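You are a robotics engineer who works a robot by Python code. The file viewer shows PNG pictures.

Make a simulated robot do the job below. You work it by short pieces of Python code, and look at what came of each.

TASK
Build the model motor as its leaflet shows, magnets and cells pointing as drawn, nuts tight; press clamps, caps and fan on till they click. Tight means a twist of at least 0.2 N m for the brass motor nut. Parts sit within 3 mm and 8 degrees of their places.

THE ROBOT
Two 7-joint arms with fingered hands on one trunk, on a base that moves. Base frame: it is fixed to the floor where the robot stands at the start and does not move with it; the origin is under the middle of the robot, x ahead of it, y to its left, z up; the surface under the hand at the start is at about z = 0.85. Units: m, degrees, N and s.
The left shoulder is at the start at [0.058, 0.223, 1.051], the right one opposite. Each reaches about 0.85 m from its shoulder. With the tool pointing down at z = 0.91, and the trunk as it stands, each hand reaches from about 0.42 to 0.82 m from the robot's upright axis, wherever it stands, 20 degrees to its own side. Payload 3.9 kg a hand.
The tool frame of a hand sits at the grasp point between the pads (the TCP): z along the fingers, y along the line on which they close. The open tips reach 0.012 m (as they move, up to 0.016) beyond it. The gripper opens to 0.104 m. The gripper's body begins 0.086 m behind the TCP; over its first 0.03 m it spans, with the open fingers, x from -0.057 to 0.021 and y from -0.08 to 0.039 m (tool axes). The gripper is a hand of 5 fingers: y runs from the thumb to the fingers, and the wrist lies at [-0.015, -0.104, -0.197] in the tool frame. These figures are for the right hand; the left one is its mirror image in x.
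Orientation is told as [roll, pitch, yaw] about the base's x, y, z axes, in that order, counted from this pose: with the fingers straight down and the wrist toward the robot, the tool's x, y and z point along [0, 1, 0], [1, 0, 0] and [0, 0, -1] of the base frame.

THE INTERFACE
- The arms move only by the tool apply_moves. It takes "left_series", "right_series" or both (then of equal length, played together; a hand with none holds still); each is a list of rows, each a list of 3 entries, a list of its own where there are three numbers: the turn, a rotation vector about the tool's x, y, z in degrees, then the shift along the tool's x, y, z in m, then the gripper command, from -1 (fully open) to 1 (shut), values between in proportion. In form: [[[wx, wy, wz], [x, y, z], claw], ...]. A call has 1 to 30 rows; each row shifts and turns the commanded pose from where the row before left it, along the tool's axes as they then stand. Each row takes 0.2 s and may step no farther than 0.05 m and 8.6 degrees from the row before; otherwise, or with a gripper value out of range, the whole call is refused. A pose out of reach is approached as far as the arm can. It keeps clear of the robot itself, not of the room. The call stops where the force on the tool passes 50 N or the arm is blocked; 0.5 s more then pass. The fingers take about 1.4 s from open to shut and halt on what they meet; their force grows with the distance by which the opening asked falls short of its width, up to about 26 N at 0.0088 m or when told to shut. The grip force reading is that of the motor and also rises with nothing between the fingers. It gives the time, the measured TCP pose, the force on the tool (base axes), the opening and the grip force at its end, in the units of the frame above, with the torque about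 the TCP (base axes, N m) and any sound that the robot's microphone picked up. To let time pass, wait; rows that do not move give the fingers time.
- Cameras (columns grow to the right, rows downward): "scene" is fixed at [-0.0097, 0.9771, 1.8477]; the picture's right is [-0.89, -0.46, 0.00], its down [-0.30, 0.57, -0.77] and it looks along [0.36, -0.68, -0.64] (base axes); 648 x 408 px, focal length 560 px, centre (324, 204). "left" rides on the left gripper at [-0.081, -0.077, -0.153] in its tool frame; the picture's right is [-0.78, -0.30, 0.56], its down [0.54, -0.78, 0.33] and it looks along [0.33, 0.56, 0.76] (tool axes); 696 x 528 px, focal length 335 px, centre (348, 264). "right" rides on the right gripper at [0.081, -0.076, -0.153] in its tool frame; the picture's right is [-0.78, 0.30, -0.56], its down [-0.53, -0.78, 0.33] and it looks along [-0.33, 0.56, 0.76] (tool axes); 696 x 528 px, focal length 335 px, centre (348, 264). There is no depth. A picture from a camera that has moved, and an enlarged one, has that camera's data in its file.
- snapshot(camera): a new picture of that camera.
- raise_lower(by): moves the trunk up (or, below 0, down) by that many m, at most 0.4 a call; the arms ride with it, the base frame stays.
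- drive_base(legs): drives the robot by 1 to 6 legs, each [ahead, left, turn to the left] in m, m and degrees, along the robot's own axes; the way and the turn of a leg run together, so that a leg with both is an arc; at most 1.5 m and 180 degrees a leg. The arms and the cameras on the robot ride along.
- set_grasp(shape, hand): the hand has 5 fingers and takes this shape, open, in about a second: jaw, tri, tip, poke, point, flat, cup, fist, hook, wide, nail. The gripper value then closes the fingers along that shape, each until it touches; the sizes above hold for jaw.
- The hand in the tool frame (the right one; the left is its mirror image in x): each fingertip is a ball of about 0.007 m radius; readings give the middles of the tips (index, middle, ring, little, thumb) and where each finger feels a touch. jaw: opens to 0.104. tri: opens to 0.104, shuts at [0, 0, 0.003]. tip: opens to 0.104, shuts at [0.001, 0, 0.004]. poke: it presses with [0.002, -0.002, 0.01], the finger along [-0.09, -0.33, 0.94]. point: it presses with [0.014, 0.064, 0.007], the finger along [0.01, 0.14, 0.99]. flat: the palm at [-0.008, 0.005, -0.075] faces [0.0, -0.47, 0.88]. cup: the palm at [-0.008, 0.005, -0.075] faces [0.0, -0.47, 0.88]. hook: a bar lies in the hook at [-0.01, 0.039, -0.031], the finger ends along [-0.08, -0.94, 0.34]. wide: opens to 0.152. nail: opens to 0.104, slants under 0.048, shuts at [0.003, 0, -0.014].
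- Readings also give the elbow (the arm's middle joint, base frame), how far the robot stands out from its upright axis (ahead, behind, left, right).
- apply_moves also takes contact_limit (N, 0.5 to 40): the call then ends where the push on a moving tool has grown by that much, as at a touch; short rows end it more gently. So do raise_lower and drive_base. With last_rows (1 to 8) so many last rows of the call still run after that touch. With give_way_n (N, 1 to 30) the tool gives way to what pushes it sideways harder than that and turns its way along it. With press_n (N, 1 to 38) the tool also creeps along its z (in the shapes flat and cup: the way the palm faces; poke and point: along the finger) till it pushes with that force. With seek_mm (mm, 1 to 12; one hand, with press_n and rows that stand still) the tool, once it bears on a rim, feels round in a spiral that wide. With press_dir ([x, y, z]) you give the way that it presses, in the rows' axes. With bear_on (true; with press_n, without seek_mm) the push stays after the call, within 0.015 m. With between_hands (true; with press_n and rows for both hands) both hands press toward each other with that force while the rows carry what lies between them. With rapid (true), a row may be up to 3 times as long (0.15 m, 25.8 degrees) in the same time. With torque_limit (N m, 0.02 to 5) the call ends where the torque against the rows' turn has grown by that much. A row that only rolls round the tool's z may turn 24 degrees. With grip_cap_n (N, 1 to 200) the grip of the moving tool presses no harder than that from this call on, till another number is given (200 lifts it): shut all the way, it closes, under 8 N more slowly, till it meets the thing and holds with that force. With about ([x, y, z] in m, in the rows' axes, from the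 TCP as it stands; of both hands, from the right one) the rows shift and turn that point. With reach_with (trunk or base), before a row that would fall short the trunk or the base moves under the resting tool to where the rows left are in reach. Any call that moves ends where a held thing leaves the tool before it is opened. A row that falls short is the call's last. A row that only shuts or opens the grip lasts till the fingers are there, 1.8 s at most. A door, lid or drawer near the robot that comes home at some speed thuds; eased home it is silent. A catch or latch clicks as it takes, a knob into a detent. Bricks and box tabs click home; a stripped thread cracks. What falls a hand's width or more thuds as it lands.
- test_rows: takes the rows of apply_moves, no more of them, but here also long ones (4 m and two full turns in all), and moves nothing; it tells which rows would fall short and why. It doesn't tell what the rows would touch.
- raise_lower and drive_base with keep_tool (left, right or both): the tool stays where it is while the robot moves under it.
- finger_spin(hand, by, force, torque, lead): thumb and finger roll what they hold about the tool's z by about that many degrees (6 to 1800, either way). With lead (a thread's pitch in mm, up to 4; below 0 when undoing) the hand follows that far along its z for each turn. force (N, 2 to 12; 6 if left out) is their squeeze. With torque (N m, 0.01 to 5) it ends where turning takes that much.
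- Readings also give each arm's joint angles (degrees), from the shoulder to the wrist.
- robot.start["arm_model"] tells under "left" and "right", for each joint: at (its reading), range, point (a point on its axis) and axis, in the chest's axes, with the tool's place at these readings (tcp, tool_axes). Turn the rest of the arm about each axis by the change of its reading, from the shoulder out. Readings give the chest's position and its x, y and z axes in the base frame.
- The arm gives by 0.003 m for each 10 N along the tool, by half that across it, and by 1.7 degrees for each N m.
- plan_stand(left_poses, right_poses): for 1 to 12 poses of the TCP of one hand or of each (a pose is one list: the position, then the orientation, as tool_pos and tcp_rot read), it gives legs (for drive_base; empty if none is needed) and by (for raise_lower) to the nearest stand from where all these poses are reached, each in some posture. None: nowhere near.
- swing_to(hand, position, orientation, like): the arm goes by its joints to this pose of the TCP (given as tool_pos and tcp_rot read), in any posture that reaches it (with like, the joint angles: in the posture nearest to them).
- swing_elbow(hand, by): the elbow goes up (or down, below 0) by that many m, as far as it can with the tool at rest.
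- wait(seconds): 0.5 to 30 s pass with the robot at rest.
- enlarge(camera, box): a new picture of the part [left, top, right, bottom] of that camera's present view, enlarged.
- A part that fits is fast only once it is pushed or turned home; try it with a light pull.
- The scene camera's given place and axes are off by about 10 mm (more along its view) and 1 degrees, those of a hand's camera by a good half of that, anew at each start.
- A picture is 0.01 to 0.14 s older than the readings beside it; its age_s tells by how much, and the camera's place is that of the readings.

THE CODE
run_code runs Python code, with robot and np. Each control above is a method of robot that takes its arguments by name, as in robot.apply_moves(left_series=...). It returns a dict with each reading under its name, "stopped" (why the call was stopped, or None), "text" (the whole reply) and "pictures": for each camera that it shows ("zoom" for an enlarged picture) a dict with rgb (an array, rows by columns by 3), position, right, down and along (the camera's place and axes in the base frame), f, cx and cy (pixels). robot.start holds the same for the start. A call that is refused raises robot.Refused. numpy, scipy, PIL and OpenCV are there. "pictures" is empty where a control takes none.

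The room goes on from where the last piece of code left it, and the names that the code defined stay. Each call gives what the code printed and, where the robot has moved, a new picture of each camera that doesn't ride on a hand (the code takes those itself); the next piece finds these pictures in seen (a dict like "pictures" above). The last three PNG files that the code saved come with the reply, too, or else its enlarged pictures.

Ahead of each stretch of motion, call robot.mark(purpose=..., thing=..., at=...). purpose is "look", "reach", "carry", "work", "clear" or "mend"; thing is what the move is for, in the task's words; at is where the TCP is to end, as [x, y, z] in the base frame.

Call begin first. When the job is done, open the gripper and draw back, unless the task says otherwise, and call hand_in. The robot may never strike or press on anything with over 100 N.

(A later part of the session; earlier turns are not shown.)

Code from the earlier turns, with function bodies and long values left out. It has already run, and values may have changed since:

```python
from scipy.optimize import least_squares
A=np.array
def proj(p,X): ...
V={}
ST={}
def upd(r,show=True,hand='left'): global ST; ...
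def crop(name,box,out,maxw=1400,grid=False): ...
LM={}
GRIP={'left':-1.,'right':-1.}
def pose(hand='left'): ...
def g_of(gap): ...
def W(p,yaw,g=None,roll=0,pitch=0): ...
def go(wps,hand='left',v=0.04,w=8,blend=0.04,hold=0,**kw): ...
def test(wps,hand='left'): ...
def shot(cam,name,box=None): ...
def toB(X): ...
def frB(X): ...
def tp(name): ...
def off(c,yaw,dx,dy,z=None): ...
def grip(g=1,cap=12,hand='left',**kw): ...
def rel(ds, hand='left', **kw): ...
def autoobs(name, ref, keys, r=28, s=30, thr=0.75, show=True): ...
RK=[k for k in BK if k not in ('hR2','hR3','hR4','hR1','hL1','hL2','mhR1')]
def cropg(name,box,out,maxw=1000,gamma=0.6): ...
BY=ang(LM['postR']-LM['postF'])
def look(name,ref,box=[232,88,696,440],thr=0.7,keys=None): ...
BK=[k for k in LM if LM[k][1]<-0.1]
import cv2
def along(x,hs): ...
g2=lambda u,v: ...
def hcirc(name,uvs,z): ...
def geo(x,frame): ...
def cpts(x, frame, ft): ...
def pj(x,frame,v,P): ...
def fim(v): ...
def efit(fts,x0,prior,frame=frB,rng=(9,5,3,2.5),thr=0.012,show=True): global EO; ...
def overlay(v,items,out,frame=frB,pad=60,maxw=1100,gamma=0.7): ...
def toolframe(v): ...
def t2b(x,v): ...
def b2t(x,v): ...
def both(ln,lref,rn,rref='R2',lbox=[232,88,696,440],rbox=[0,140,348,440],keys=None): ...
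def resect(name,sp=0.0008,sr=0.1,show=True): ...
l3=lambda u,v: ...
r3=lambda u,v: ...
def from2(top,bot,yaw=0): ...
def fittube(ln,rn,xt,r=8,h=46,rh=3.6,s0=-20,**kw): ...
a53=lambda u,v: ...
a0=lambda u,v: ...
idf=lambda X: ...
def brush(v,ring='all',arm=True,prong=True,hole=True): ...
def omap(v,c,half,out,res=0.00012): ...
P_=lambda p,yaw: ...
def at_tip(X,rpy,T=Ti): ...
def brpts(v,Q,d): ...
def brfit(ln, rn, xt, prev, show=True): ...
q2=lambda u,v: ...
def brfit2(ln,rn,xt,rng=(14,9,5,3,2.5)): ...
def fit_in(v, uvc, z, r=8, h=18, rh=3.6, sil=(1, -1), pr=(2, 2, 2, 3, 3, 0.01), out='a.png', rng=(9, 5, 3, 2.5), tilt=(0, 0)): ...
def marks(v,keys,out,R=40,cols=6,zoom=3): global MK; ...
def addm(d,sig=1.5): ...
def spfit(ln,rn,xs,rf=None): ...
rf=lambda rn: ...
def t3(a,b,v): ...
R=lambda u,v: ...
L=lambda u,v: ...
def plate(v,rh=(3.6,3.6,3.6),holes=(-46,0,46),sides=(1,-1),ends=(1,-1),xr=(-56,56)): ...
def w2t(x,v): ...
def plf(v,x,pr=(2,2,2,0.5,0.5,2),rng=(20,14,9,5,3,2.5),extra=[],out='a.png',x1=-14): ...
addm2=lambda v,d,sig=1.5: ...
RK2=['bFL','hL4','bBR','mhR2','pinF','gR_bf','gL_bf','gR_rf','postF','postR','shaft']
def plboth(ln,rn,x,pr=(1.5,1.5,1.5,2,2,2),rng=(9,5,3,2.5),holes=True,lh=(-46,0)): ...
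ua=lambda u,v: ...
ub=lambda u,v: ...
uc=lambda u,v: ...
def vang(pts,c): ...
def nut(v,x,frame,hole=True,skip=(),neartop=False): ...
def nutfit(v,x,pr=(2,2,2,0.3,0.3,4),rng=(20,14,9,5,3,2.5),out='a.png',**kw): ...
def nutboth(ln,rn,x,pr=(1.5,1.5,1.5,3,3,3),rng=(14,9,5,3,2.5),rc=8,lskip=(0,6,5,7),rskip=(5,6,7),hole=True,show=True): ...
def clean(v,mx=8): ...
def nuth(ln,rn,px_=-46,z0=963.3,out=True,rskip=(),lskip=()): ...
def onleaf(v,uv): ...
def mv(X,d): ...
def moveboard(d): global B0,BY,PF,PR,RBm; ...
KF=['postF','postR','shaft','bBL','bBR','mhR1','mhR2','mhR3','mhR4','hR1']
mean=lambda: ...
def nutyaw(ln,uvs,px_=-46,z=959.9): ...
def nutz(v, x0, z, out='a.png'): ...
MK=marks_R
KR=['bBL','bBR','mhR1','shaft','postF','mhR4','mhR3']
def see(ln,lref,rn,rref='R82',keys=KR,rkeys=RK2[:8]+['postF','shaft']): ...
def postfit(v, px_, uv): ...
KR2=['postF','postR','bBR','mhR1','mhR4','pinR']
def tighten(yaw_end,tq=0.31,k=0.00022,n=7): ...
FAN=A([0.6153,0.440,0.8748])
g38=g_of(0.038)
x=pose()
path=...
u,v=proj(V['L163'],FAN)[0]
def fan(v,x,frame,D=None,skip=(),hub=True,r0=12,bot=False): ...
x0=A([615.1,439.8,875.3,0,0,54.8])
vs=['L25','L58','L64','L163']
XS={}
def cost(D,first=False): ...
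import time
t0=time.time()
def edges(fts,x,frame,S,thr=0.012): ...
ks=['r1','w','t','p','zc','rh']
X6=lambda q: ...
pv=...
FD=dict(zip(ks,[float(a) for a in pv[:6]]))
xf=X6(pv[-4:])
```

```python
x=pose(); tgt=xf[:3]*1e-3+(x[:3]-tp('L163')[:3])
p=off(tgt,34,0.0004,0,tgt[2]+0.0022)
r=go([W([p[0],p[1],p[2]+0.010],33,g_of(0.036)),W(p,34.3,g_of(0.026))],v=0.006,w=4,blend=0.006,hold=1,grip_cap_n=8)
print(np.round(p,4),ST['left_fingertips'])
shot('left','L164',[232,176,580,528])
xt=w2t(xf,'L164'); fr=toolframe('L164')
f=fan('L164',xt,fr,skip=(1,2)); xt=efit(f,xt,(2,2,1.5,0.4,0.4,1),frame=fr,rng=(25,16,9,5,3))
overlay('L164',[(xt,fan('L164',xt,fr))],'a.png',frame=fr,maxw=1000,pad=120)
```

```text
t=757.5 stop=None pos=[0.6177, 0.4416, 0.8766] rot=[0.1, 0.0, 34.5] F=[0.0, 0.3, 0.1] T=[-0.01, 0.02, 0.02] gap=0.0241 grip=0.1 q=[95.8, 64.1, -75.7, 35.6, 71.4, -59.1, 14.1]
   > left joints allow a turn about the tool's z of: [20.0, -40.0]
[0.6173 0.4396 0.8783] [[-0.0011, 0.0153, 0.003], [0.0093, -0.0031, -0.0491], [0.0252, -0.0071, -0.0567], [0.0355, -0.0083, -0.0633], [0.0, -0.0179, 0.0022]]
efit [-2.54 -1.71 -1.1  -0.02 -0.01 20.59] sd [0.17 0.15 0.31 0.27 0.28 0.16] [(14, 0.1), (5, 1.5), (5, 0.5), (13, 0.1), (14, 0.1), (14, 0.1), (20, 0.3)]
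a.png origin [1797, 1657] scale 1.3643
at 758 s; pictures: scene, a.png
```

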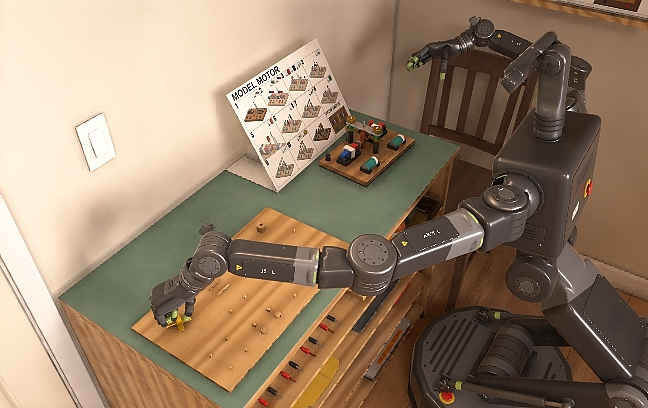

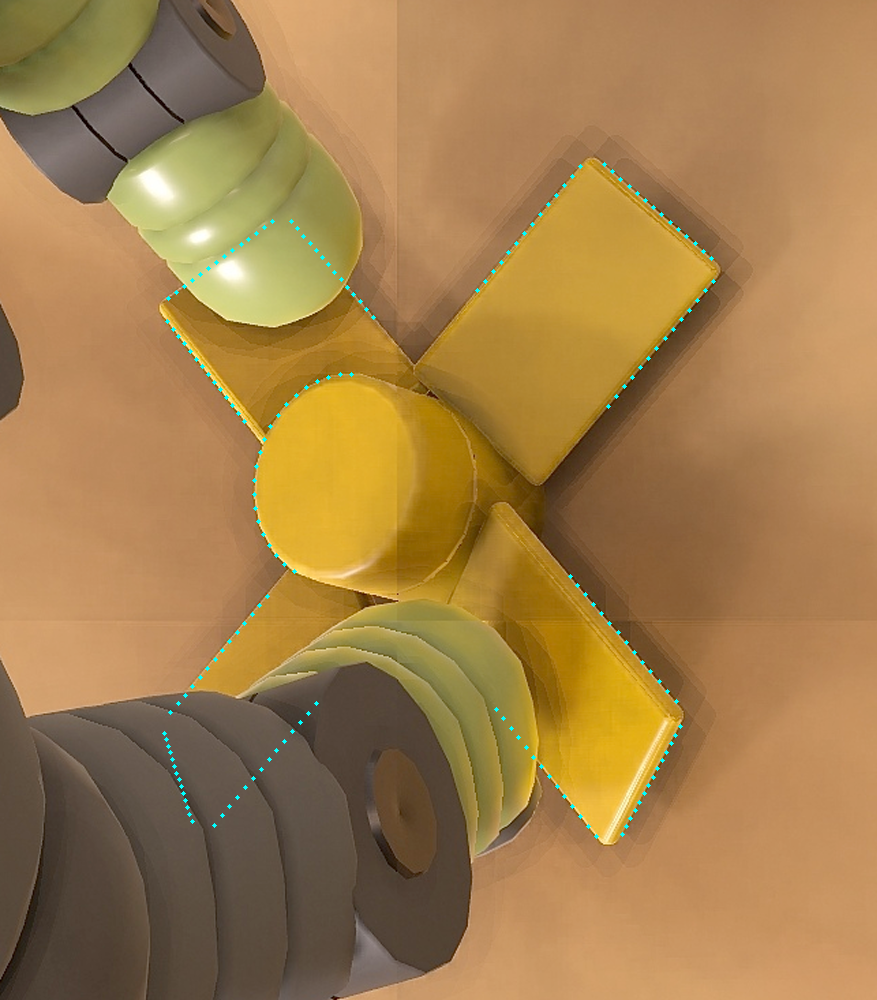

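```python
x=pose(); p=off(x[:3],34.5,-0.0017,-0.0014,x[2]-0.0006)
r=go([W(p,34.5,g_of(0.022))],v=0.0012,w=4,hold=1,grip_cap_n=8)
print(np.round(p,4),ST['left_fingertips'])
shot('left','L165',[232,176,580,528])
xt=w2t(xf,'L165')+(xt-w2t(xf,'L164')); fr=toolframe('L165')
SK=((0,0),(0,2),1,(2,1),(2,2))
f=fan('L165',xt,fr,skip=SK); xt=efit(f,xt,(2,2,1.5,0.4,0.4,1),frame=fr,rng=(20,14,9,5,3))
overlay('L165',[(xt,f)],'a.png',frame=fr,maxw=900,pad=150)
```

```text
t=758.7 stop=None pos=[0.6166, 0.4397, 0.8775] rot=[0.1, 0.0, 34.5] F=[0.1, -0.2, -0.4] T=[0.01, 0.0, 0.01] gap=0.0191 grip=0.1 q=[95.6, 64.8, -75.8, 37.4, 71.1, -59.3, 15.3]
   > left joints allow a turn about the tool's z of: [20.0, -50.0]
[0.6171 0.4395 0.876 ] [[-0.0007, 0.0177, 0.0042], [0.0096, -0.0037, -0.0484], [0.0246, -0.0067, -0.0566], [0.0354, -0.0084, -0.0624], [0.0002, -0.0177, 0.0026]]
efit [ 0.24 -0.67 -0.81 -0.02  0.08 19.78] sd [0.21 0.17 0.36 0.31 0.39 0.22] [(1, 3.2), (14, 0.1), (14, 0.1), (14, 0.0), (14, 0.0), (19, 0.3)]
a.png origin [1815, 1610] scale 1.3062
at 759 s; pictures: scene, a.png
```

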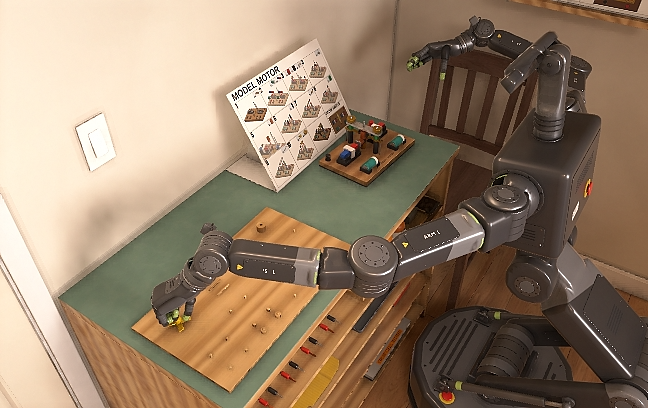

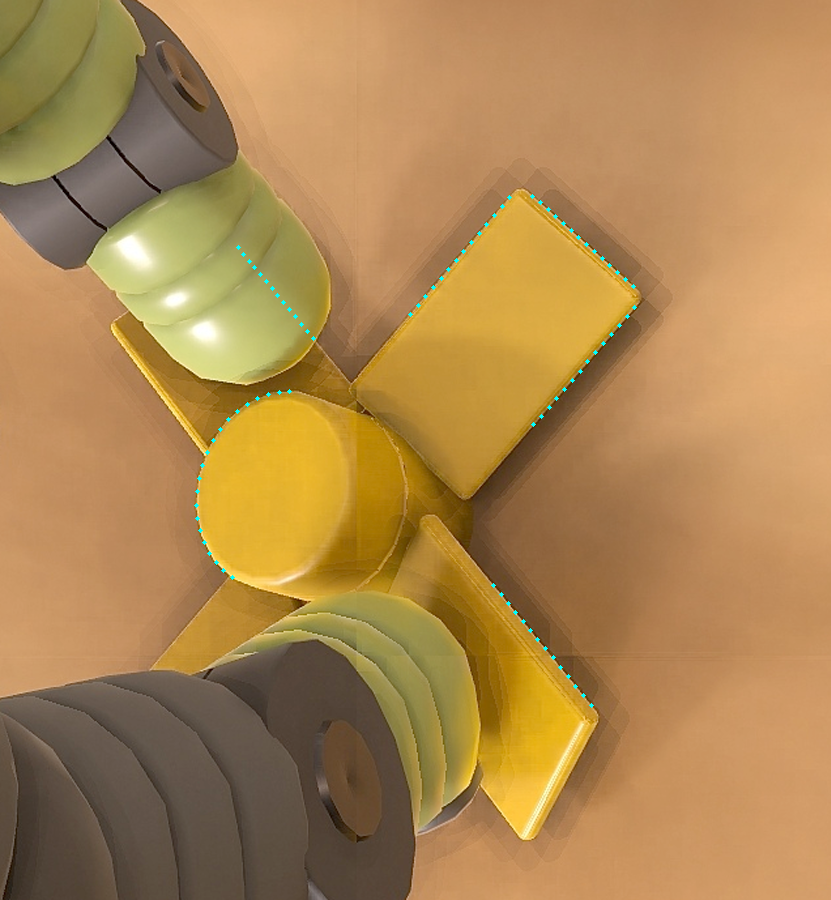

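```python
r=grip(1,7)
print(ST['left_fingertips'])
shot('left','L166',[232,176,580,528]); fr=toolframe('L166')
SK=(0,1,(2,1),(2,2))
f=fan('L166',xt,fr,skip=SK); xt2=efit(f,xt,(2,2,1.5,2,2,4),frame=fr,rng=(25,18,12,8,5,3))
overlay('L166',[(xt2,fan('L166',xt2,fr))],'a.png',frame=fr,maxw=900,pad=100)
```

```text
t=760.0 stop=None pos=[0.6167, 0.4396, 0.8776] rot=[0.1, 0.0, 34.5] F=[0.5, -0.2, -0.2] T=[-0.01, 0.04, 0.0] gap=0.0062 grip=2.8 q=[95.6, 64.8, -75.8, 37.3, 71.1, -59.3, 15.3]
   > left_touch: [[0.0002, 0.0063, 0.0053], -, -, -, [0.0001, -0.0068, 0.0051]]
   > left joints allow a turn about the tool's z of: [20.0, -50.0]
[[-0.001, 0.0128, 0.0034], [0.0077, -0.0021, -0.0536], [0.0251, -0.0071, -0.0602], [0.0358, -0.0072, -0.0663], [0.0002, -0.0116, 0.0039]]
efit [ 0.06 -0.54 -0.85 -0.2  -0.53 20.01] sd [0.29 0.19 0.4  0.57 1.58 0.55] [(12, 0.0), (14, 0.3), (13, 0.2), (14, 0.1), (15, 0.2)]
a.png origin [1799, 1660] scale 1.3081
at 760 s; pictures: scene, a.png
```

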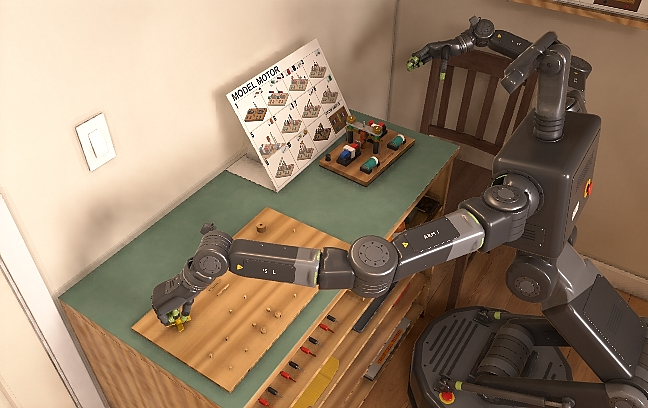

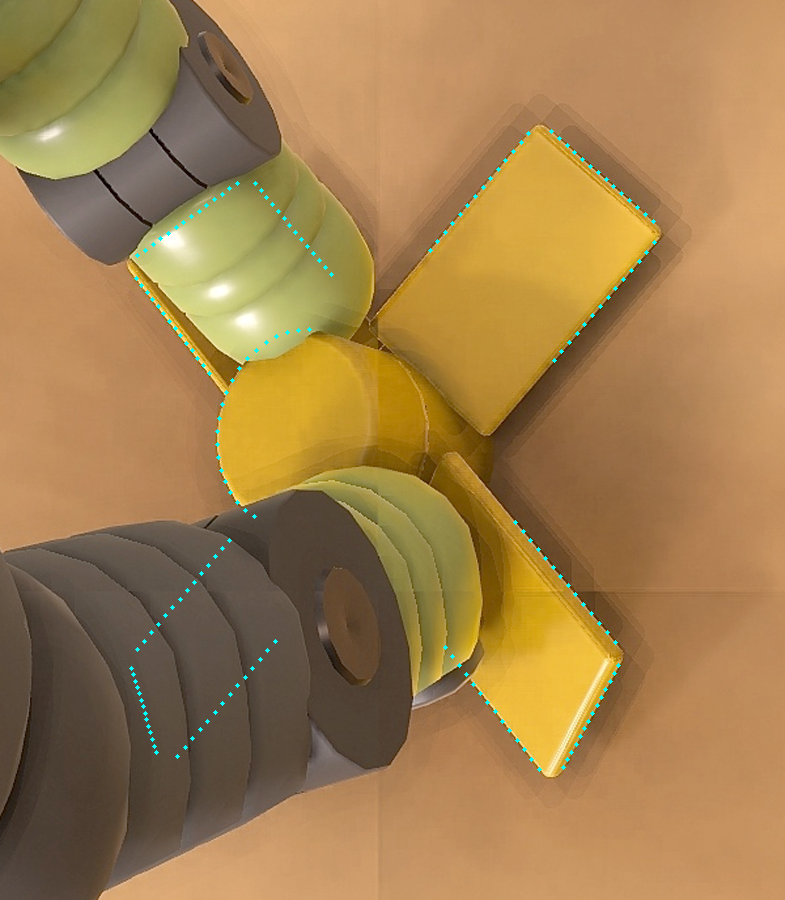

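```python
SH=frB(A([0.2,-0.1,965.25])*1e-3); print(SH)
robot.mark(purpose='carry',thing='yellow fan',at=[float(SH[0]),float(SH[1]),0.975])
x=pose(); yw=BY-20.0
hv=A([SH[0]+0.0005,SH[1]-0.0005,0.996])
path=[W([x[0],x[1],x[2]+0.05],x[5],1),W([0.585,0.28,0.99],20,1),W([0.545,-0.15,1.04],-18,1),W([hv[0],hv[1],1.035],yw,1),W(hv,yw,1)]
test(path)
r=go([W([x[0],x[1],x[2]+0.014],x[5],1)],v=0.005,grip_cap_n=8)
if not r['stopped'] and r.get('left_touch') and r['left_finger_gap']>0.003:
    r=go(path,v=0.034,w=8,blend=0.03,hold=1,grip_cap_n=8)
    shot('left','L167',[232,88,696,528]); shot('right','R93',[0,140,348,440])
    for n,o,rr in (('L167','a.png',600),('R93','b.png',330)):
        u,v=proj(V[n],SH+[0,0,0.012])[0]; cropg(n,[u-rr,v-rr*0.8,u+rr,v+rr*0.8],o,maxw=1000,gamma=0.7)
```

```text
[ 0.5252 -0.335   0.9653]
every row is in reach
left fingertips at the last pose, as now bent (base frame): [[0.536, -0.342, 0.991], [0.526, -0.327, 1.048], [0.531, -0.31, 1.056], [0.537, -0.3, 1.062], [0.515, -0.329, 0.991]]
t=761.3 stop=None pos=[0.6177, 0.4394, 0.8912] rot=[0.1, 0.0, 34.5] F=[-0.6, -0.2, 0.6] T=[0.0, 0.02, 0.01] gap=0.0076 grip=3.5 q=[97.5, 64.1, -75.3, 36.2, 70.2, -61.0, 14.2]
   > left_touch: [[0.0005, 0.0073, 0.0043], -, -, -, [0.001, -0.0063, 0.0037]]
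   > left joints allow a turn about the tool's z of: [20.0, -40.0]
t=768.1 stop=None pos=[0.5224, -0.3351, 0.9974] rot=[-0.2, -0.3, -30.2] F=[0.1, -0.9, 0.2] T=[0.01, 0.01, 0.01] gap=0.0073 grip=4.0 q=[109.2, 14.2, -79.0, 87.1, 70.7, -79.9, 50.9]
   > left_touch: [[0.0005, 0.0085, 0.0037], -, -, -, [0.0004, -0.0064, 0.004]]
   > left joints allow a turn about the tool's z of: [100.0, -90.0]
a.png origin [1521, 1537] scale 0.8333
b.png origin [285, 1343] scale 1.5152
at 768 s; pictures: scene, a.png, b.png
```

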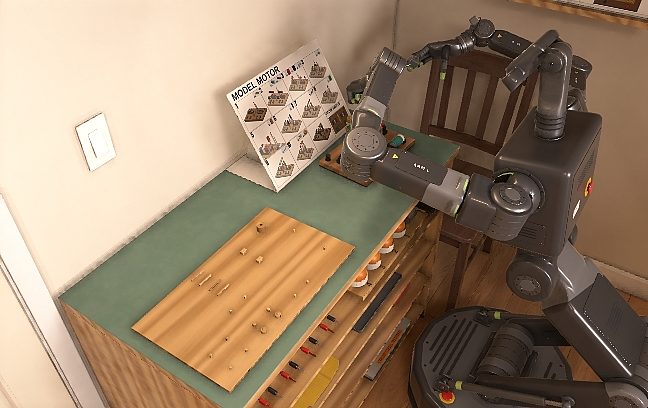

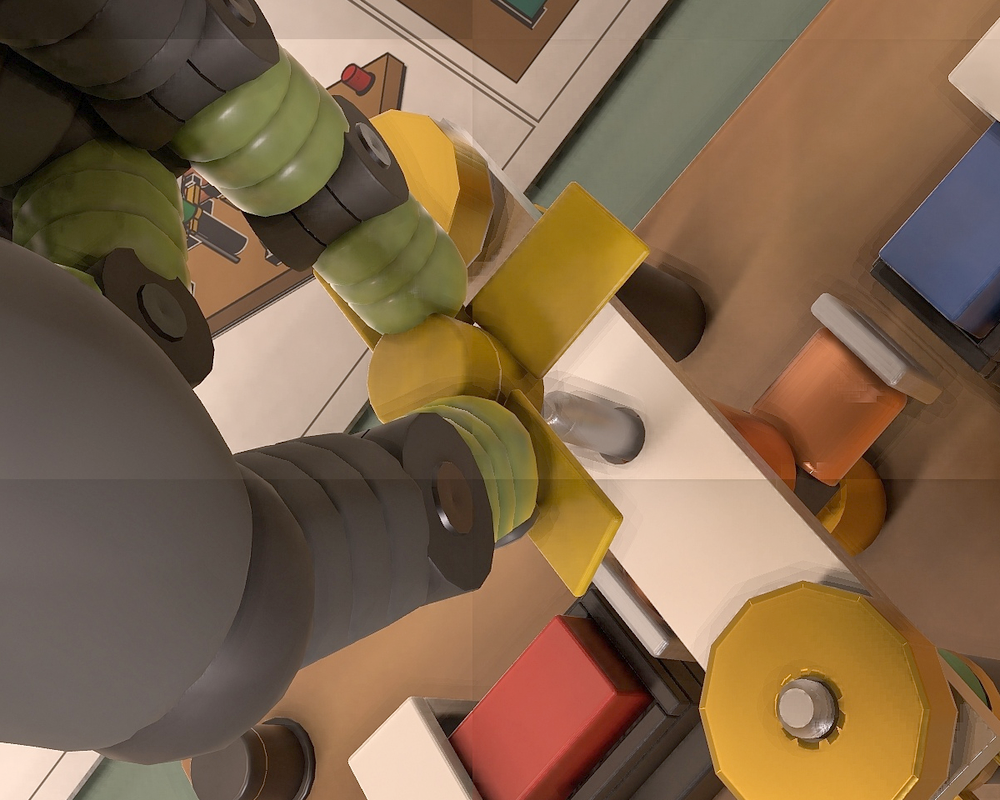

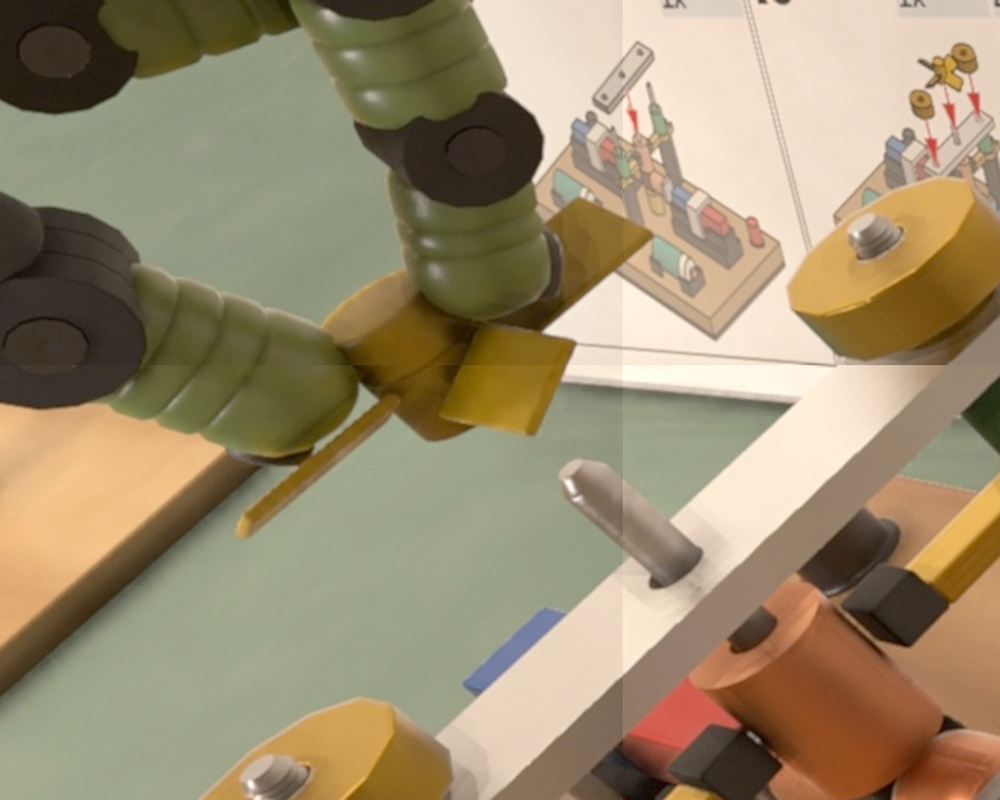

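```python
autoobs('R93','R91',RK2[:8]+['postF','shaft'],r=40,s=45,thr=0.7,show=True); resect('R93')
print(sorted(LM.keys()))
keys=[k for k in set(BK+RK+RK2+KF+KR+KR2+['shaft','postF','postR']) if k in LM]
marks('L167',sorted(keys),'a.png',R=45,cols=5,zoom=3)
cropg('L167',[1392,528,4176,3168],'b.png',maxw=1300,gamma=0.7)
```

```text
ncc {'bFL': 0.97, 'hL4': 0.97, 'bBR': 0.96, 'mhR2': 0.93, 'pinF': 0.98, 'gR_bf': 0.97, 'gR_rf': 0.96, 'postF': 0.95, 'shaft': 0.68}
R93 dv [ 0.24  0.25 -0.58] [ 0.02 -0.01 -0.02] {'bFL': 1.7, 'hL4': 2.8, 'bBR': 0.4, 'mhR2': 0.9, 'pinF': 2.5, 'gR_bf': 2.2, 'gR_rf': 1.9, 'postF': 0.7}
['b2c', 'b2p1', 'bBL', 'bBR', 'bFL', 'bearing', 'black', 'blackpin', 'blk2', 'br1', 'br2', 'cAa', 'cAb', 'cAc', 'cAd', 'cBa', 'cBb', 'cBc', 'cBd', 'cell1p', 'cell2p', 'comm', 'fan', 'gL_bf', 'gL_rf', 'gL_rn', 'gR_bf', 'gR_mf', 'gR_mn', 'gR_rf', 'gR_rn', 'green1', 'green2', 'hL1', 'hL2', 'hL3', 'hL4', 'hR1', 'hR2', 'hR3', 'hR4', 'knob', 'lf0', 'lf1', 'lf10', 'lf11', 'lf12', 'lf13', 'lf14', 'lf15', 'lf2', 'lf3', 'lf4', 'lf5', 'lf6', 'lf7', 'lf8', 'lf9', 'm1a', 'm1b', 'm1c', 'm1d', 'm2a', 'm2b', 'm2c', 'mhL1', 'mhL2', 'mhL3', 'mhL4', 'mhR1', 'mhR2', 'mhR3', 'mhR4', 'nut1', 'nut2', 'pL', 'pM', 'pR', 'pc1', 'pc2', 'pc3', 'pc4', 'peg1', 'peg2', 'pegA', 'pegB', 'pinF', 'pinR', 'postF', 'postR', 'red', 'redpin', 'redwash', 'rotor_top', 'shaft', 'tabL', 'tabR', 'trayBR', 'trayFR', 'tube1', 'tube2']
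b.png origin [1392, 528] scale 0.467
at 768 s; pictures: b.png
```

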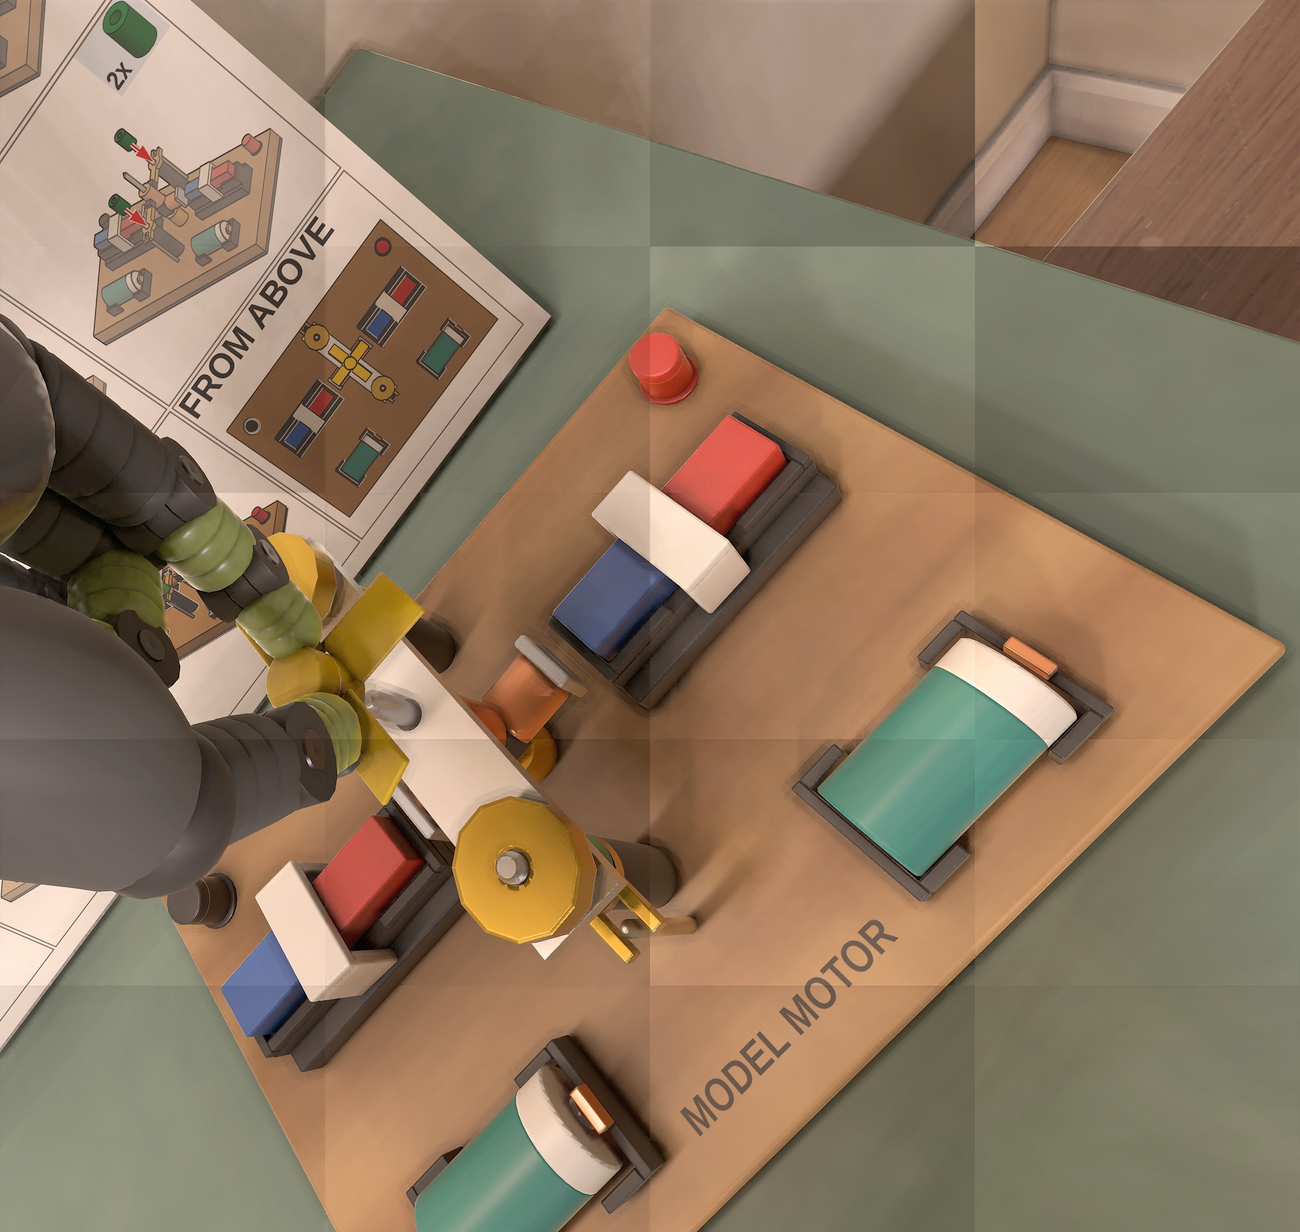

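```python
marks('L167',['postF','shaft','pinF','bBR','hR1','hR2','hR3','hR4','hL1','hL2','mhR1','mhR2','mhR3','mhR4','red'],'a.png',R=45,cols=5,zoom=3)
print(list(MK))
for k in MK: print(k,np.round(toB(LM[k])*1e3,1))
```

```text
['postF', 'shaft', 'pinF', 'bBR', 'hR1', 'hR2', 'hR3', 'hR4', 'hL1', 'mhR1', 'mhR2', 'mhR3', 'mhR4']
postF [-46.1   0.  963.4]
shaft [  0.2  -0.1 965.2]
pinF [-61.1   0.1 926.4]
bBR [  64.  -134.1  871.8]
hR1 [-58.4 -43.9 884.1]
hR2 [-91.7 -43.6 882.7]
hR3 [ -58.5 -102.1  885.3]
hR4 [ -91.5 -102.   884.6]
hL1 [-58.2 101.9 884.4]
mhR1 [ 11.8 -34.4 895.9]
mhR2 [  11.7 -111.6  896.1]
mhR3 [ -11.6 -111.8  896. ]
mhR4 [-11.6 -34.3 896.1]
at 768 s; pictures: a.png
```

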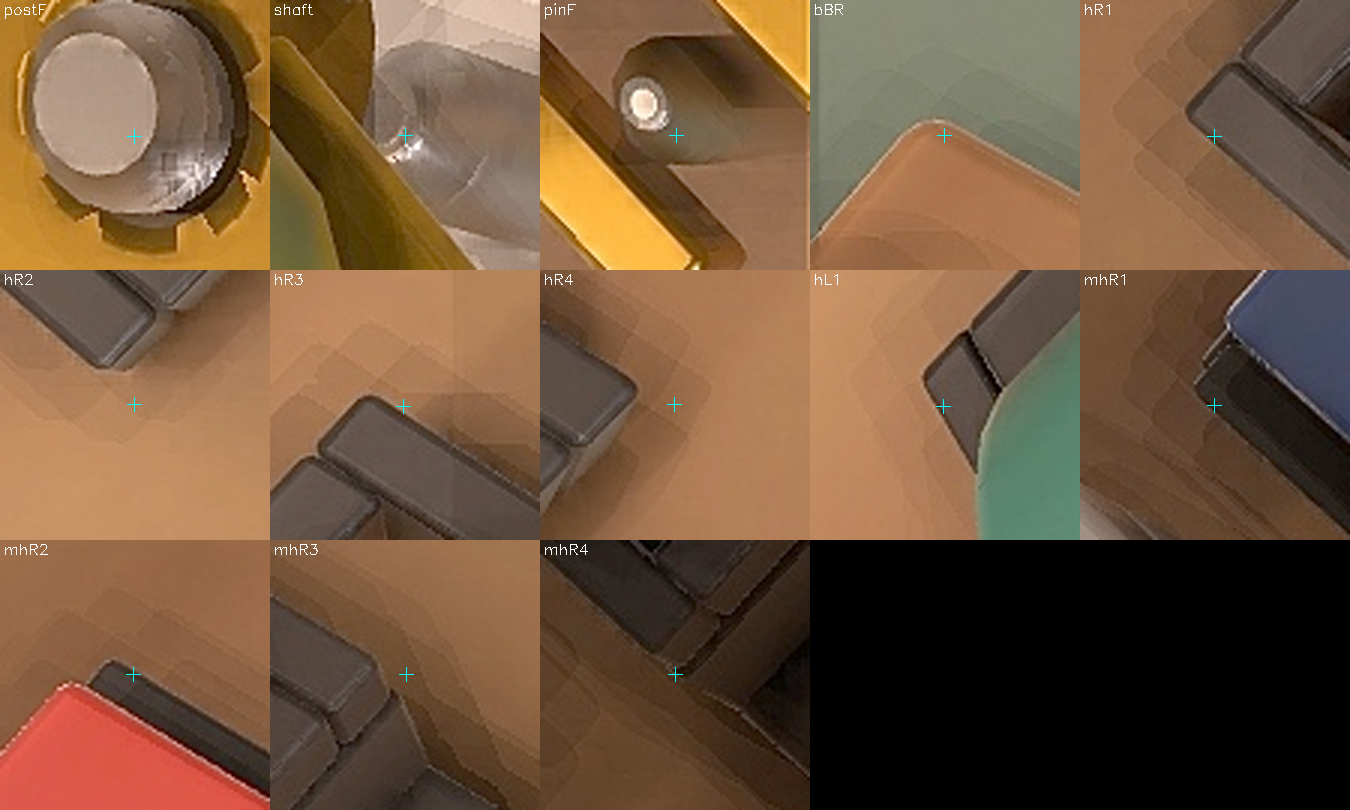

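```python
addm({'postF':(96,104),'pinF':(643,104)},1.0)
addm({'bBR':(930,117),'hR1':(1184,112),'hR2':(103,369),'hR3':(369,394),'hR4':(640,388),'hL1':(922,379),'mhR1':(1192,383),'mhR2':(109,657),'mhR3':(377,659),'mhR4':(652,654)},2.0)
resect('L167'); clean('L167')
fr=toolframe('L167'); f=fan('L167',xt2,fr,skip=SK); xt3=efit(f,xt2,(2,2,1.5,2,2,4),frame=fr,rng=(25,18,12,8,5,3))
xb=t2b(xt3,'L167'); print(np.round(xb,2))
overlay('L167',[(xb,fan('L167',xb,frB))],'a.png',maxw=800,pad=100)
overlay('R93',[(xb,fan('R93',xb,frB,bot='near'))],'b.png',maxw=1000,pad=100)
```

```text
L167 dv [-1.26  0.02 -0.48] [ 0.02 -0.02  0.06] {'postF': 0.9, 'pinF': 0.6, 'bBR': 1.6, 'hR1': 0.3, 'hR2': 3.3, 'hR3': 3.1, 'hR4': 2.6, 'hL1': 1.7, 'mhR1': 1.0, 'mhR2': 0.4, 'mhR3': 1.3, 'mhR4': 0.6}
L167 tool [ -1.85  -0.12 996.11] [ -0.24  -0.09 -30.06]
efit [ 0.45  0.02 -1.31 -0.33 -0.19 19.92] sd [0.28 0.19 0.4  0.64 1.53 0.55] [(14, 0.0), (13, 0.5), (12, 0.2), (13, 0.1), (13, 0.3)]
[ -1.42  -0.27 994.79  -0.58  -0.19  -0.07]
a.png origin [1798, 1661] scale 1.1662
b.png origin [342, 1374] scale 2.1322
at 768 s; pictures: a.png, b.png
```

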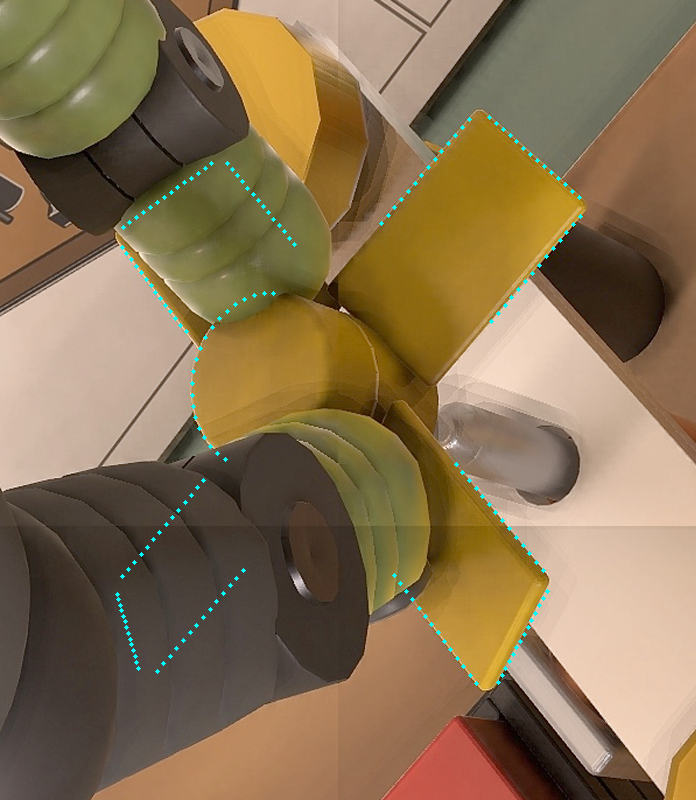

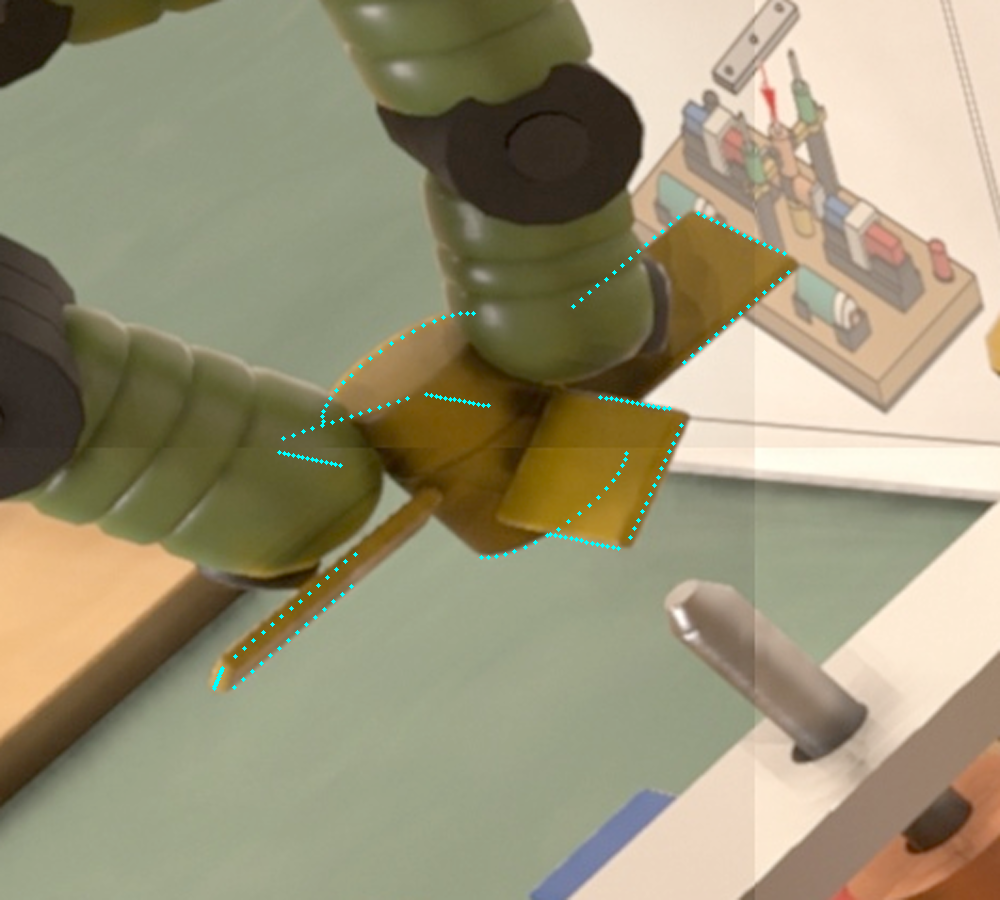

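```python
def fanboth(ln,rn,x,rng=(9,5,3,2.5)):
    f=fan(ln,x,frB,skip=SK)+fan(rn,x,frB,skip=(1,(2,0),(2,1),(0,0)),hub=False)
    x=efit(f,x,(1.5,1.5,1.5,2,2,2),rng=rng); along(x,(0,-16)); return x,f
xb,f=fanboth('L167','R93',xb)
xs0=A([0.2,-0.1,965.25,0,0,0]); fs=[('s','R93',3,-4,-15,1),('s','R93',3,-4,-15,-1),('c','R93',0,1.5,'far'),('s','L167',3,-4,-15,1),('s','L167',3,-4,-15,-1)]
xs=efit(fs,xs0,(1,1,0.5,0.3,0.3,0.01),rng=(7,5,3,2.5))
overlay('R93',[(xb,f),(xs,fs)],'b.png',maxw=1000,pad=60); overlay('L167',[(xs,fs)],'a.png',maxw=600,pad=60)
```

```text
efit [ -1.24  -0.42 994.95   0.47   0.65   0.19] sd [0.07 0.06 0.08 0.27 0.22 0.18] [(12, 0.1), (14, 0.3), (14, 0.1), (12, 0.3), (12, 0.4), (14, 0.1), (12, 0.4), (7, 0.4), (5, 0.4), (0, None), (11, 0.2)]
0 [ -1.24  -0.42 994.95]
-16 [ -1.42  -0.29 978.95]
efit [  0.11   0.03 965.25  -0.    -0.    -0.  ] sd [0.09 0.09 0.1  0.29 0.28 0.01] [(13, 0.1), (11, 0.1), (21, 0.1), (9, 0.4), (9, 0.1)]
b.png origin [379, 1414] scale 2.4096
a.png origin [2126, 1948] scale 3.1414
at 768 s; pictures: b.png, a.png
```

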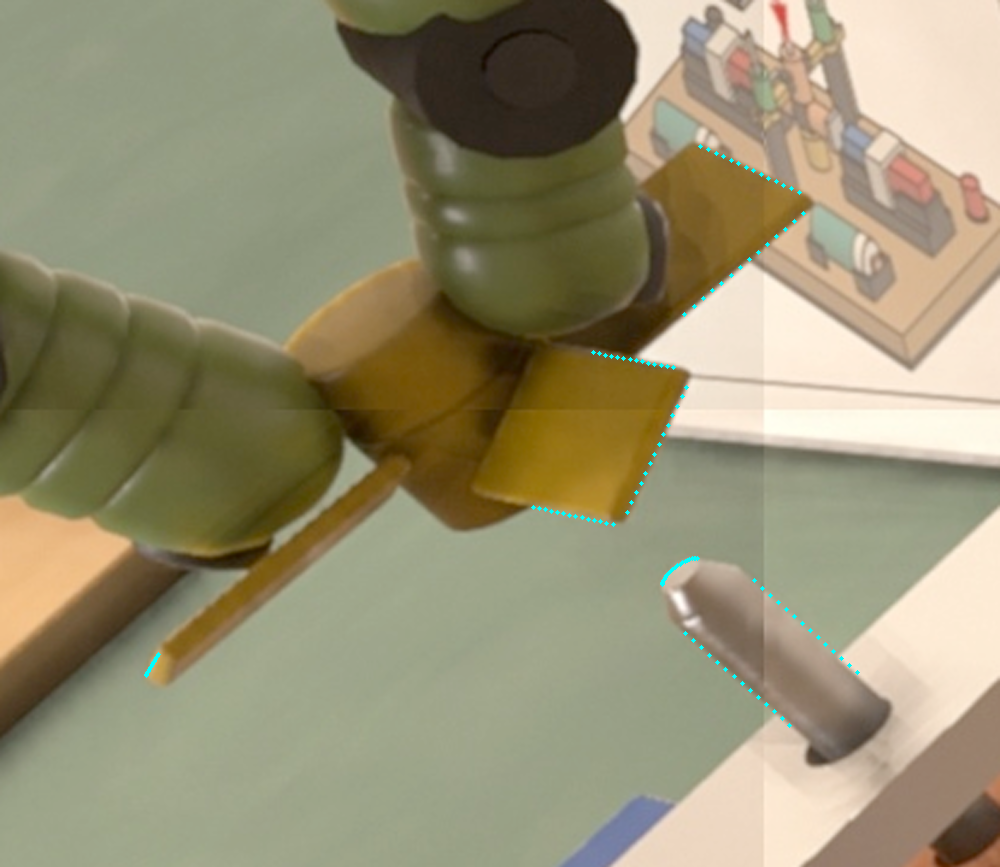

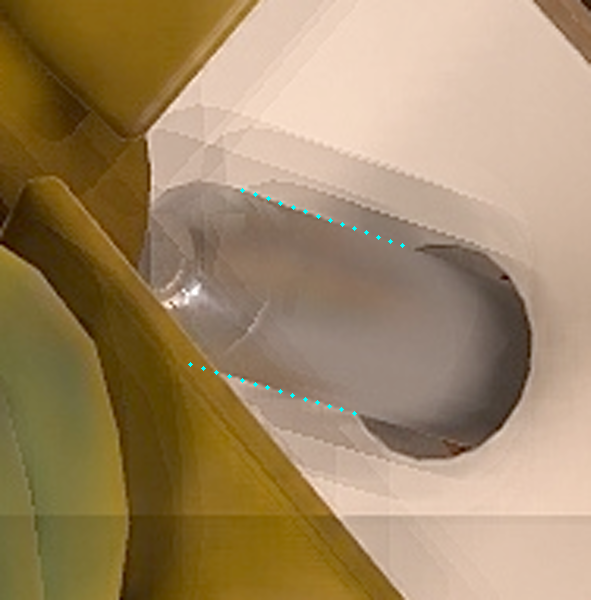

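```python
r=rel([(1.5,0.3,-6),(1.5,0.3,-11.5)],v=0.003,blend=0.003,hold=1,grip_cap_n=8)
KC=['postF','pinF','bBR','hR1','hR2','hR3','hR4','hL1','mhR1','mhR2','mhR3','mhR4']
look('L168','L167',box=[232,88,696,528],keys=KC); clean('L168')
shot('right','R94',[0,140,348,440]); autoobs('R94','R93',RK2[:8]+['postF'],r=40,s=45,thr=0.7,show=False); resect('R94',show=False)
xt4=b2t(xb,'L167'); xb=t2b(xt4,'L168'); xb,f=fanboth('L168','R94',xb)
overlay('R94',[(xb,f)],'b.png',maxw=900,pad=100)
```

```text
t=769.7 stop=None pos=[0.5244, -0.3342, 0.9842] rot=[-0.2, -0.2, -30.2] F=[0.5, -0.2, -0.2] T=[-0.04, -0.02, 0.01] gap=0.0091 grip=3.9 q=[107.9, 14.5, -79.5, 87.8, 69.6, -79.0, 51.3]
   > left_touch: [[-0.0008, 0.0071, 0.0036], -, -, -, [0.0006, -0.0066, 0.0035]]
   > left joints allow a turn about the tool's z of: [100.0, -100.0]
L168 dv [-0.37  0.53 -1.36] [0.07 0.04 0.16] {'postF': 0.5, 'pinF': 0.6, 'bBR': 1.8, 'hR1': 0.2, 'hR2': 3.2, 'hR3': 3.6, 'hR4': 3.1, 'mhR1': 2.4, 'mhR2': 1.2, 'mhR3': 1.5, 'mhR4': 0.5}
tool [ -1.16   0.63 983.66] [ -0.14  -0.07 -30.08]
L168 tool [ -1.16   0.63 983.66] [ -0.14  -0.07 -30.08]
efit [ -0.51   0.98 982.26  -0.41   0.11  -2.51] sd [0.07 0.07 0.1  0.31 0.23 0.18] [(14, 0.1), (11, 0.4), (13, 0.3), (13, 0.2), (14, 1.0), (14, 0.1), (12, 0.1), (8, 0.3), (2, 0.9), (9, 0.2), (12, 0.1)]
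0 [ -0.51   0.98 982.26]
-16 [ -0.55   0.87 966.26]
b.png origin [399, 1418] scale 1.9397
at 770 s; pictures: scene, b.png
```

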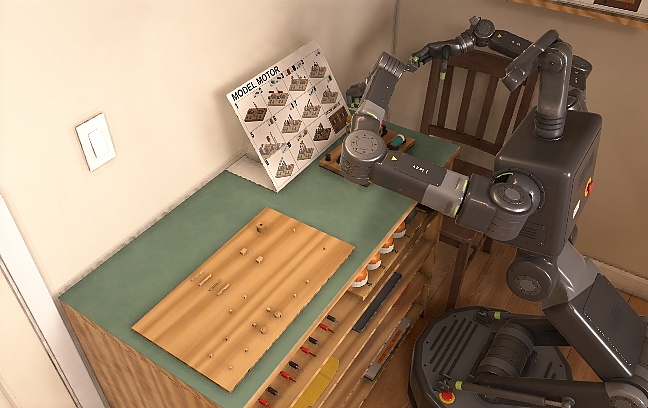

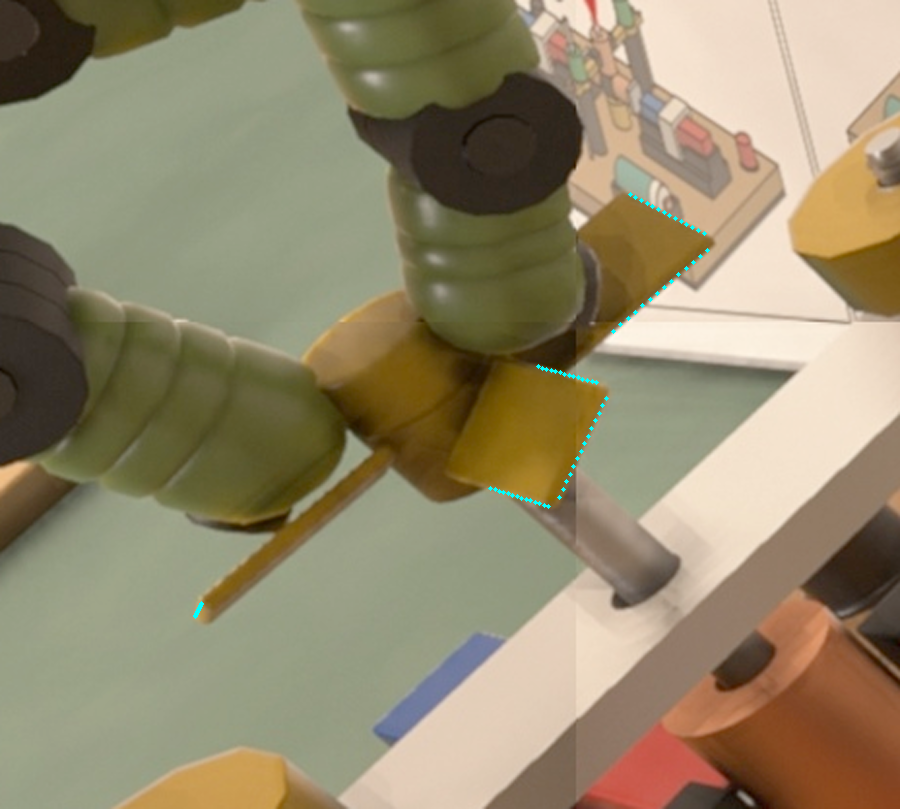

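```python
r=rel([(0.6,-0.8,-1.2,0,0,1.5),(0.6,-0.8,-11,0,0,2.0)],v=0.0013,blend=0.001,contact_limit=3,grip_cap_n=8)
def fancheck(ln,lref,rn,prev,xb):
    look(ln,lref,box=[232,88,696,528],keys=KC); clean(ln)
    shot('right',rn,[0,140,348,440]); autoobs(rn,'R93',RK2[:8]+['postF'],r=40,s=45,thr=0.7,show=False); resect(rn,show=False)
    x=t2b(b2t(xb,prev),ln); x,f=fanboth(ln,rn,x,rng=(20,14,9,5,3,2.5)); print('in hand',np.round(b2t(x,ln),2))
    overlay(rn,[(x,f)],'b.png',maxw=900,pad=120); overlay(ln,[(x,f)],'a.png',maxw=800,pad=120); return x
xb=fancheck('L169','L167','R95','L168',xb)
```

```text
t=772.2 stop=None pos=[0.5237, -0.335, 0.975] rot=[0.1, -0.1, -28.3] F=[-0.9, -0.3, 1.3] T=[-0.03, 0.03, 0.05] gap=0.0083 grip=3.6 q=[107.3, 14.2, -80.3, 88.3, 68.0, -79.5, 53.8]
   > left_touch: [[-0.0003, 0.0063, 0.0041], -, -, -, [-0.0003, -0.0078, 0.0052]]
   > left joints allow a turn about the tool's z of: [110.0, -100.0]
L169 dv [-0.83 -0.53 -0.63] [-0.01  0.01  0.06] {'postF': 1.4, 'pinF': 2.0, 'bBR': 1.1, 'hR1': 0.6, 'hR2': 2.9, 'hR3': 3.8, 'hR4': 3.3, 'mhR1': 2.7, 'mhR2': 2.0, 'mhR3': 1.9, 'mhR4': 1.1}
tool [ -0.35   0.6  974.48] [  0.06  -0.02 -28.29]
L169 tool [ -0.35   0.6  974.48] [  0.06  -0.02 -28.29]
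efit [ -0.04   0.86 972.56  -1.49  -3.24   0.24] sd [0.1  0.08 0.11 0.35 0.3  0.27] [(12, 0.2), (10, 0.2), (11, 0.2), (14, 0.2), (10, 1.3), (8, 0.3), (0, None), (8, 0.4), (7, 0.5), (8, 1.3), (10, 0.4)]
0 [ -0.04   0.86 972.56]
-16 [  0.86   0.45 956.59]
in hand [ 0.2   0.34 -1.93 -1.53 -3.2  18.46]
b.png origin [439, 1425] scale 1.8789
a.png origin [1843, 1644] scale 1.2618
at 772 s; pictures: scene, b.png, a.png
```

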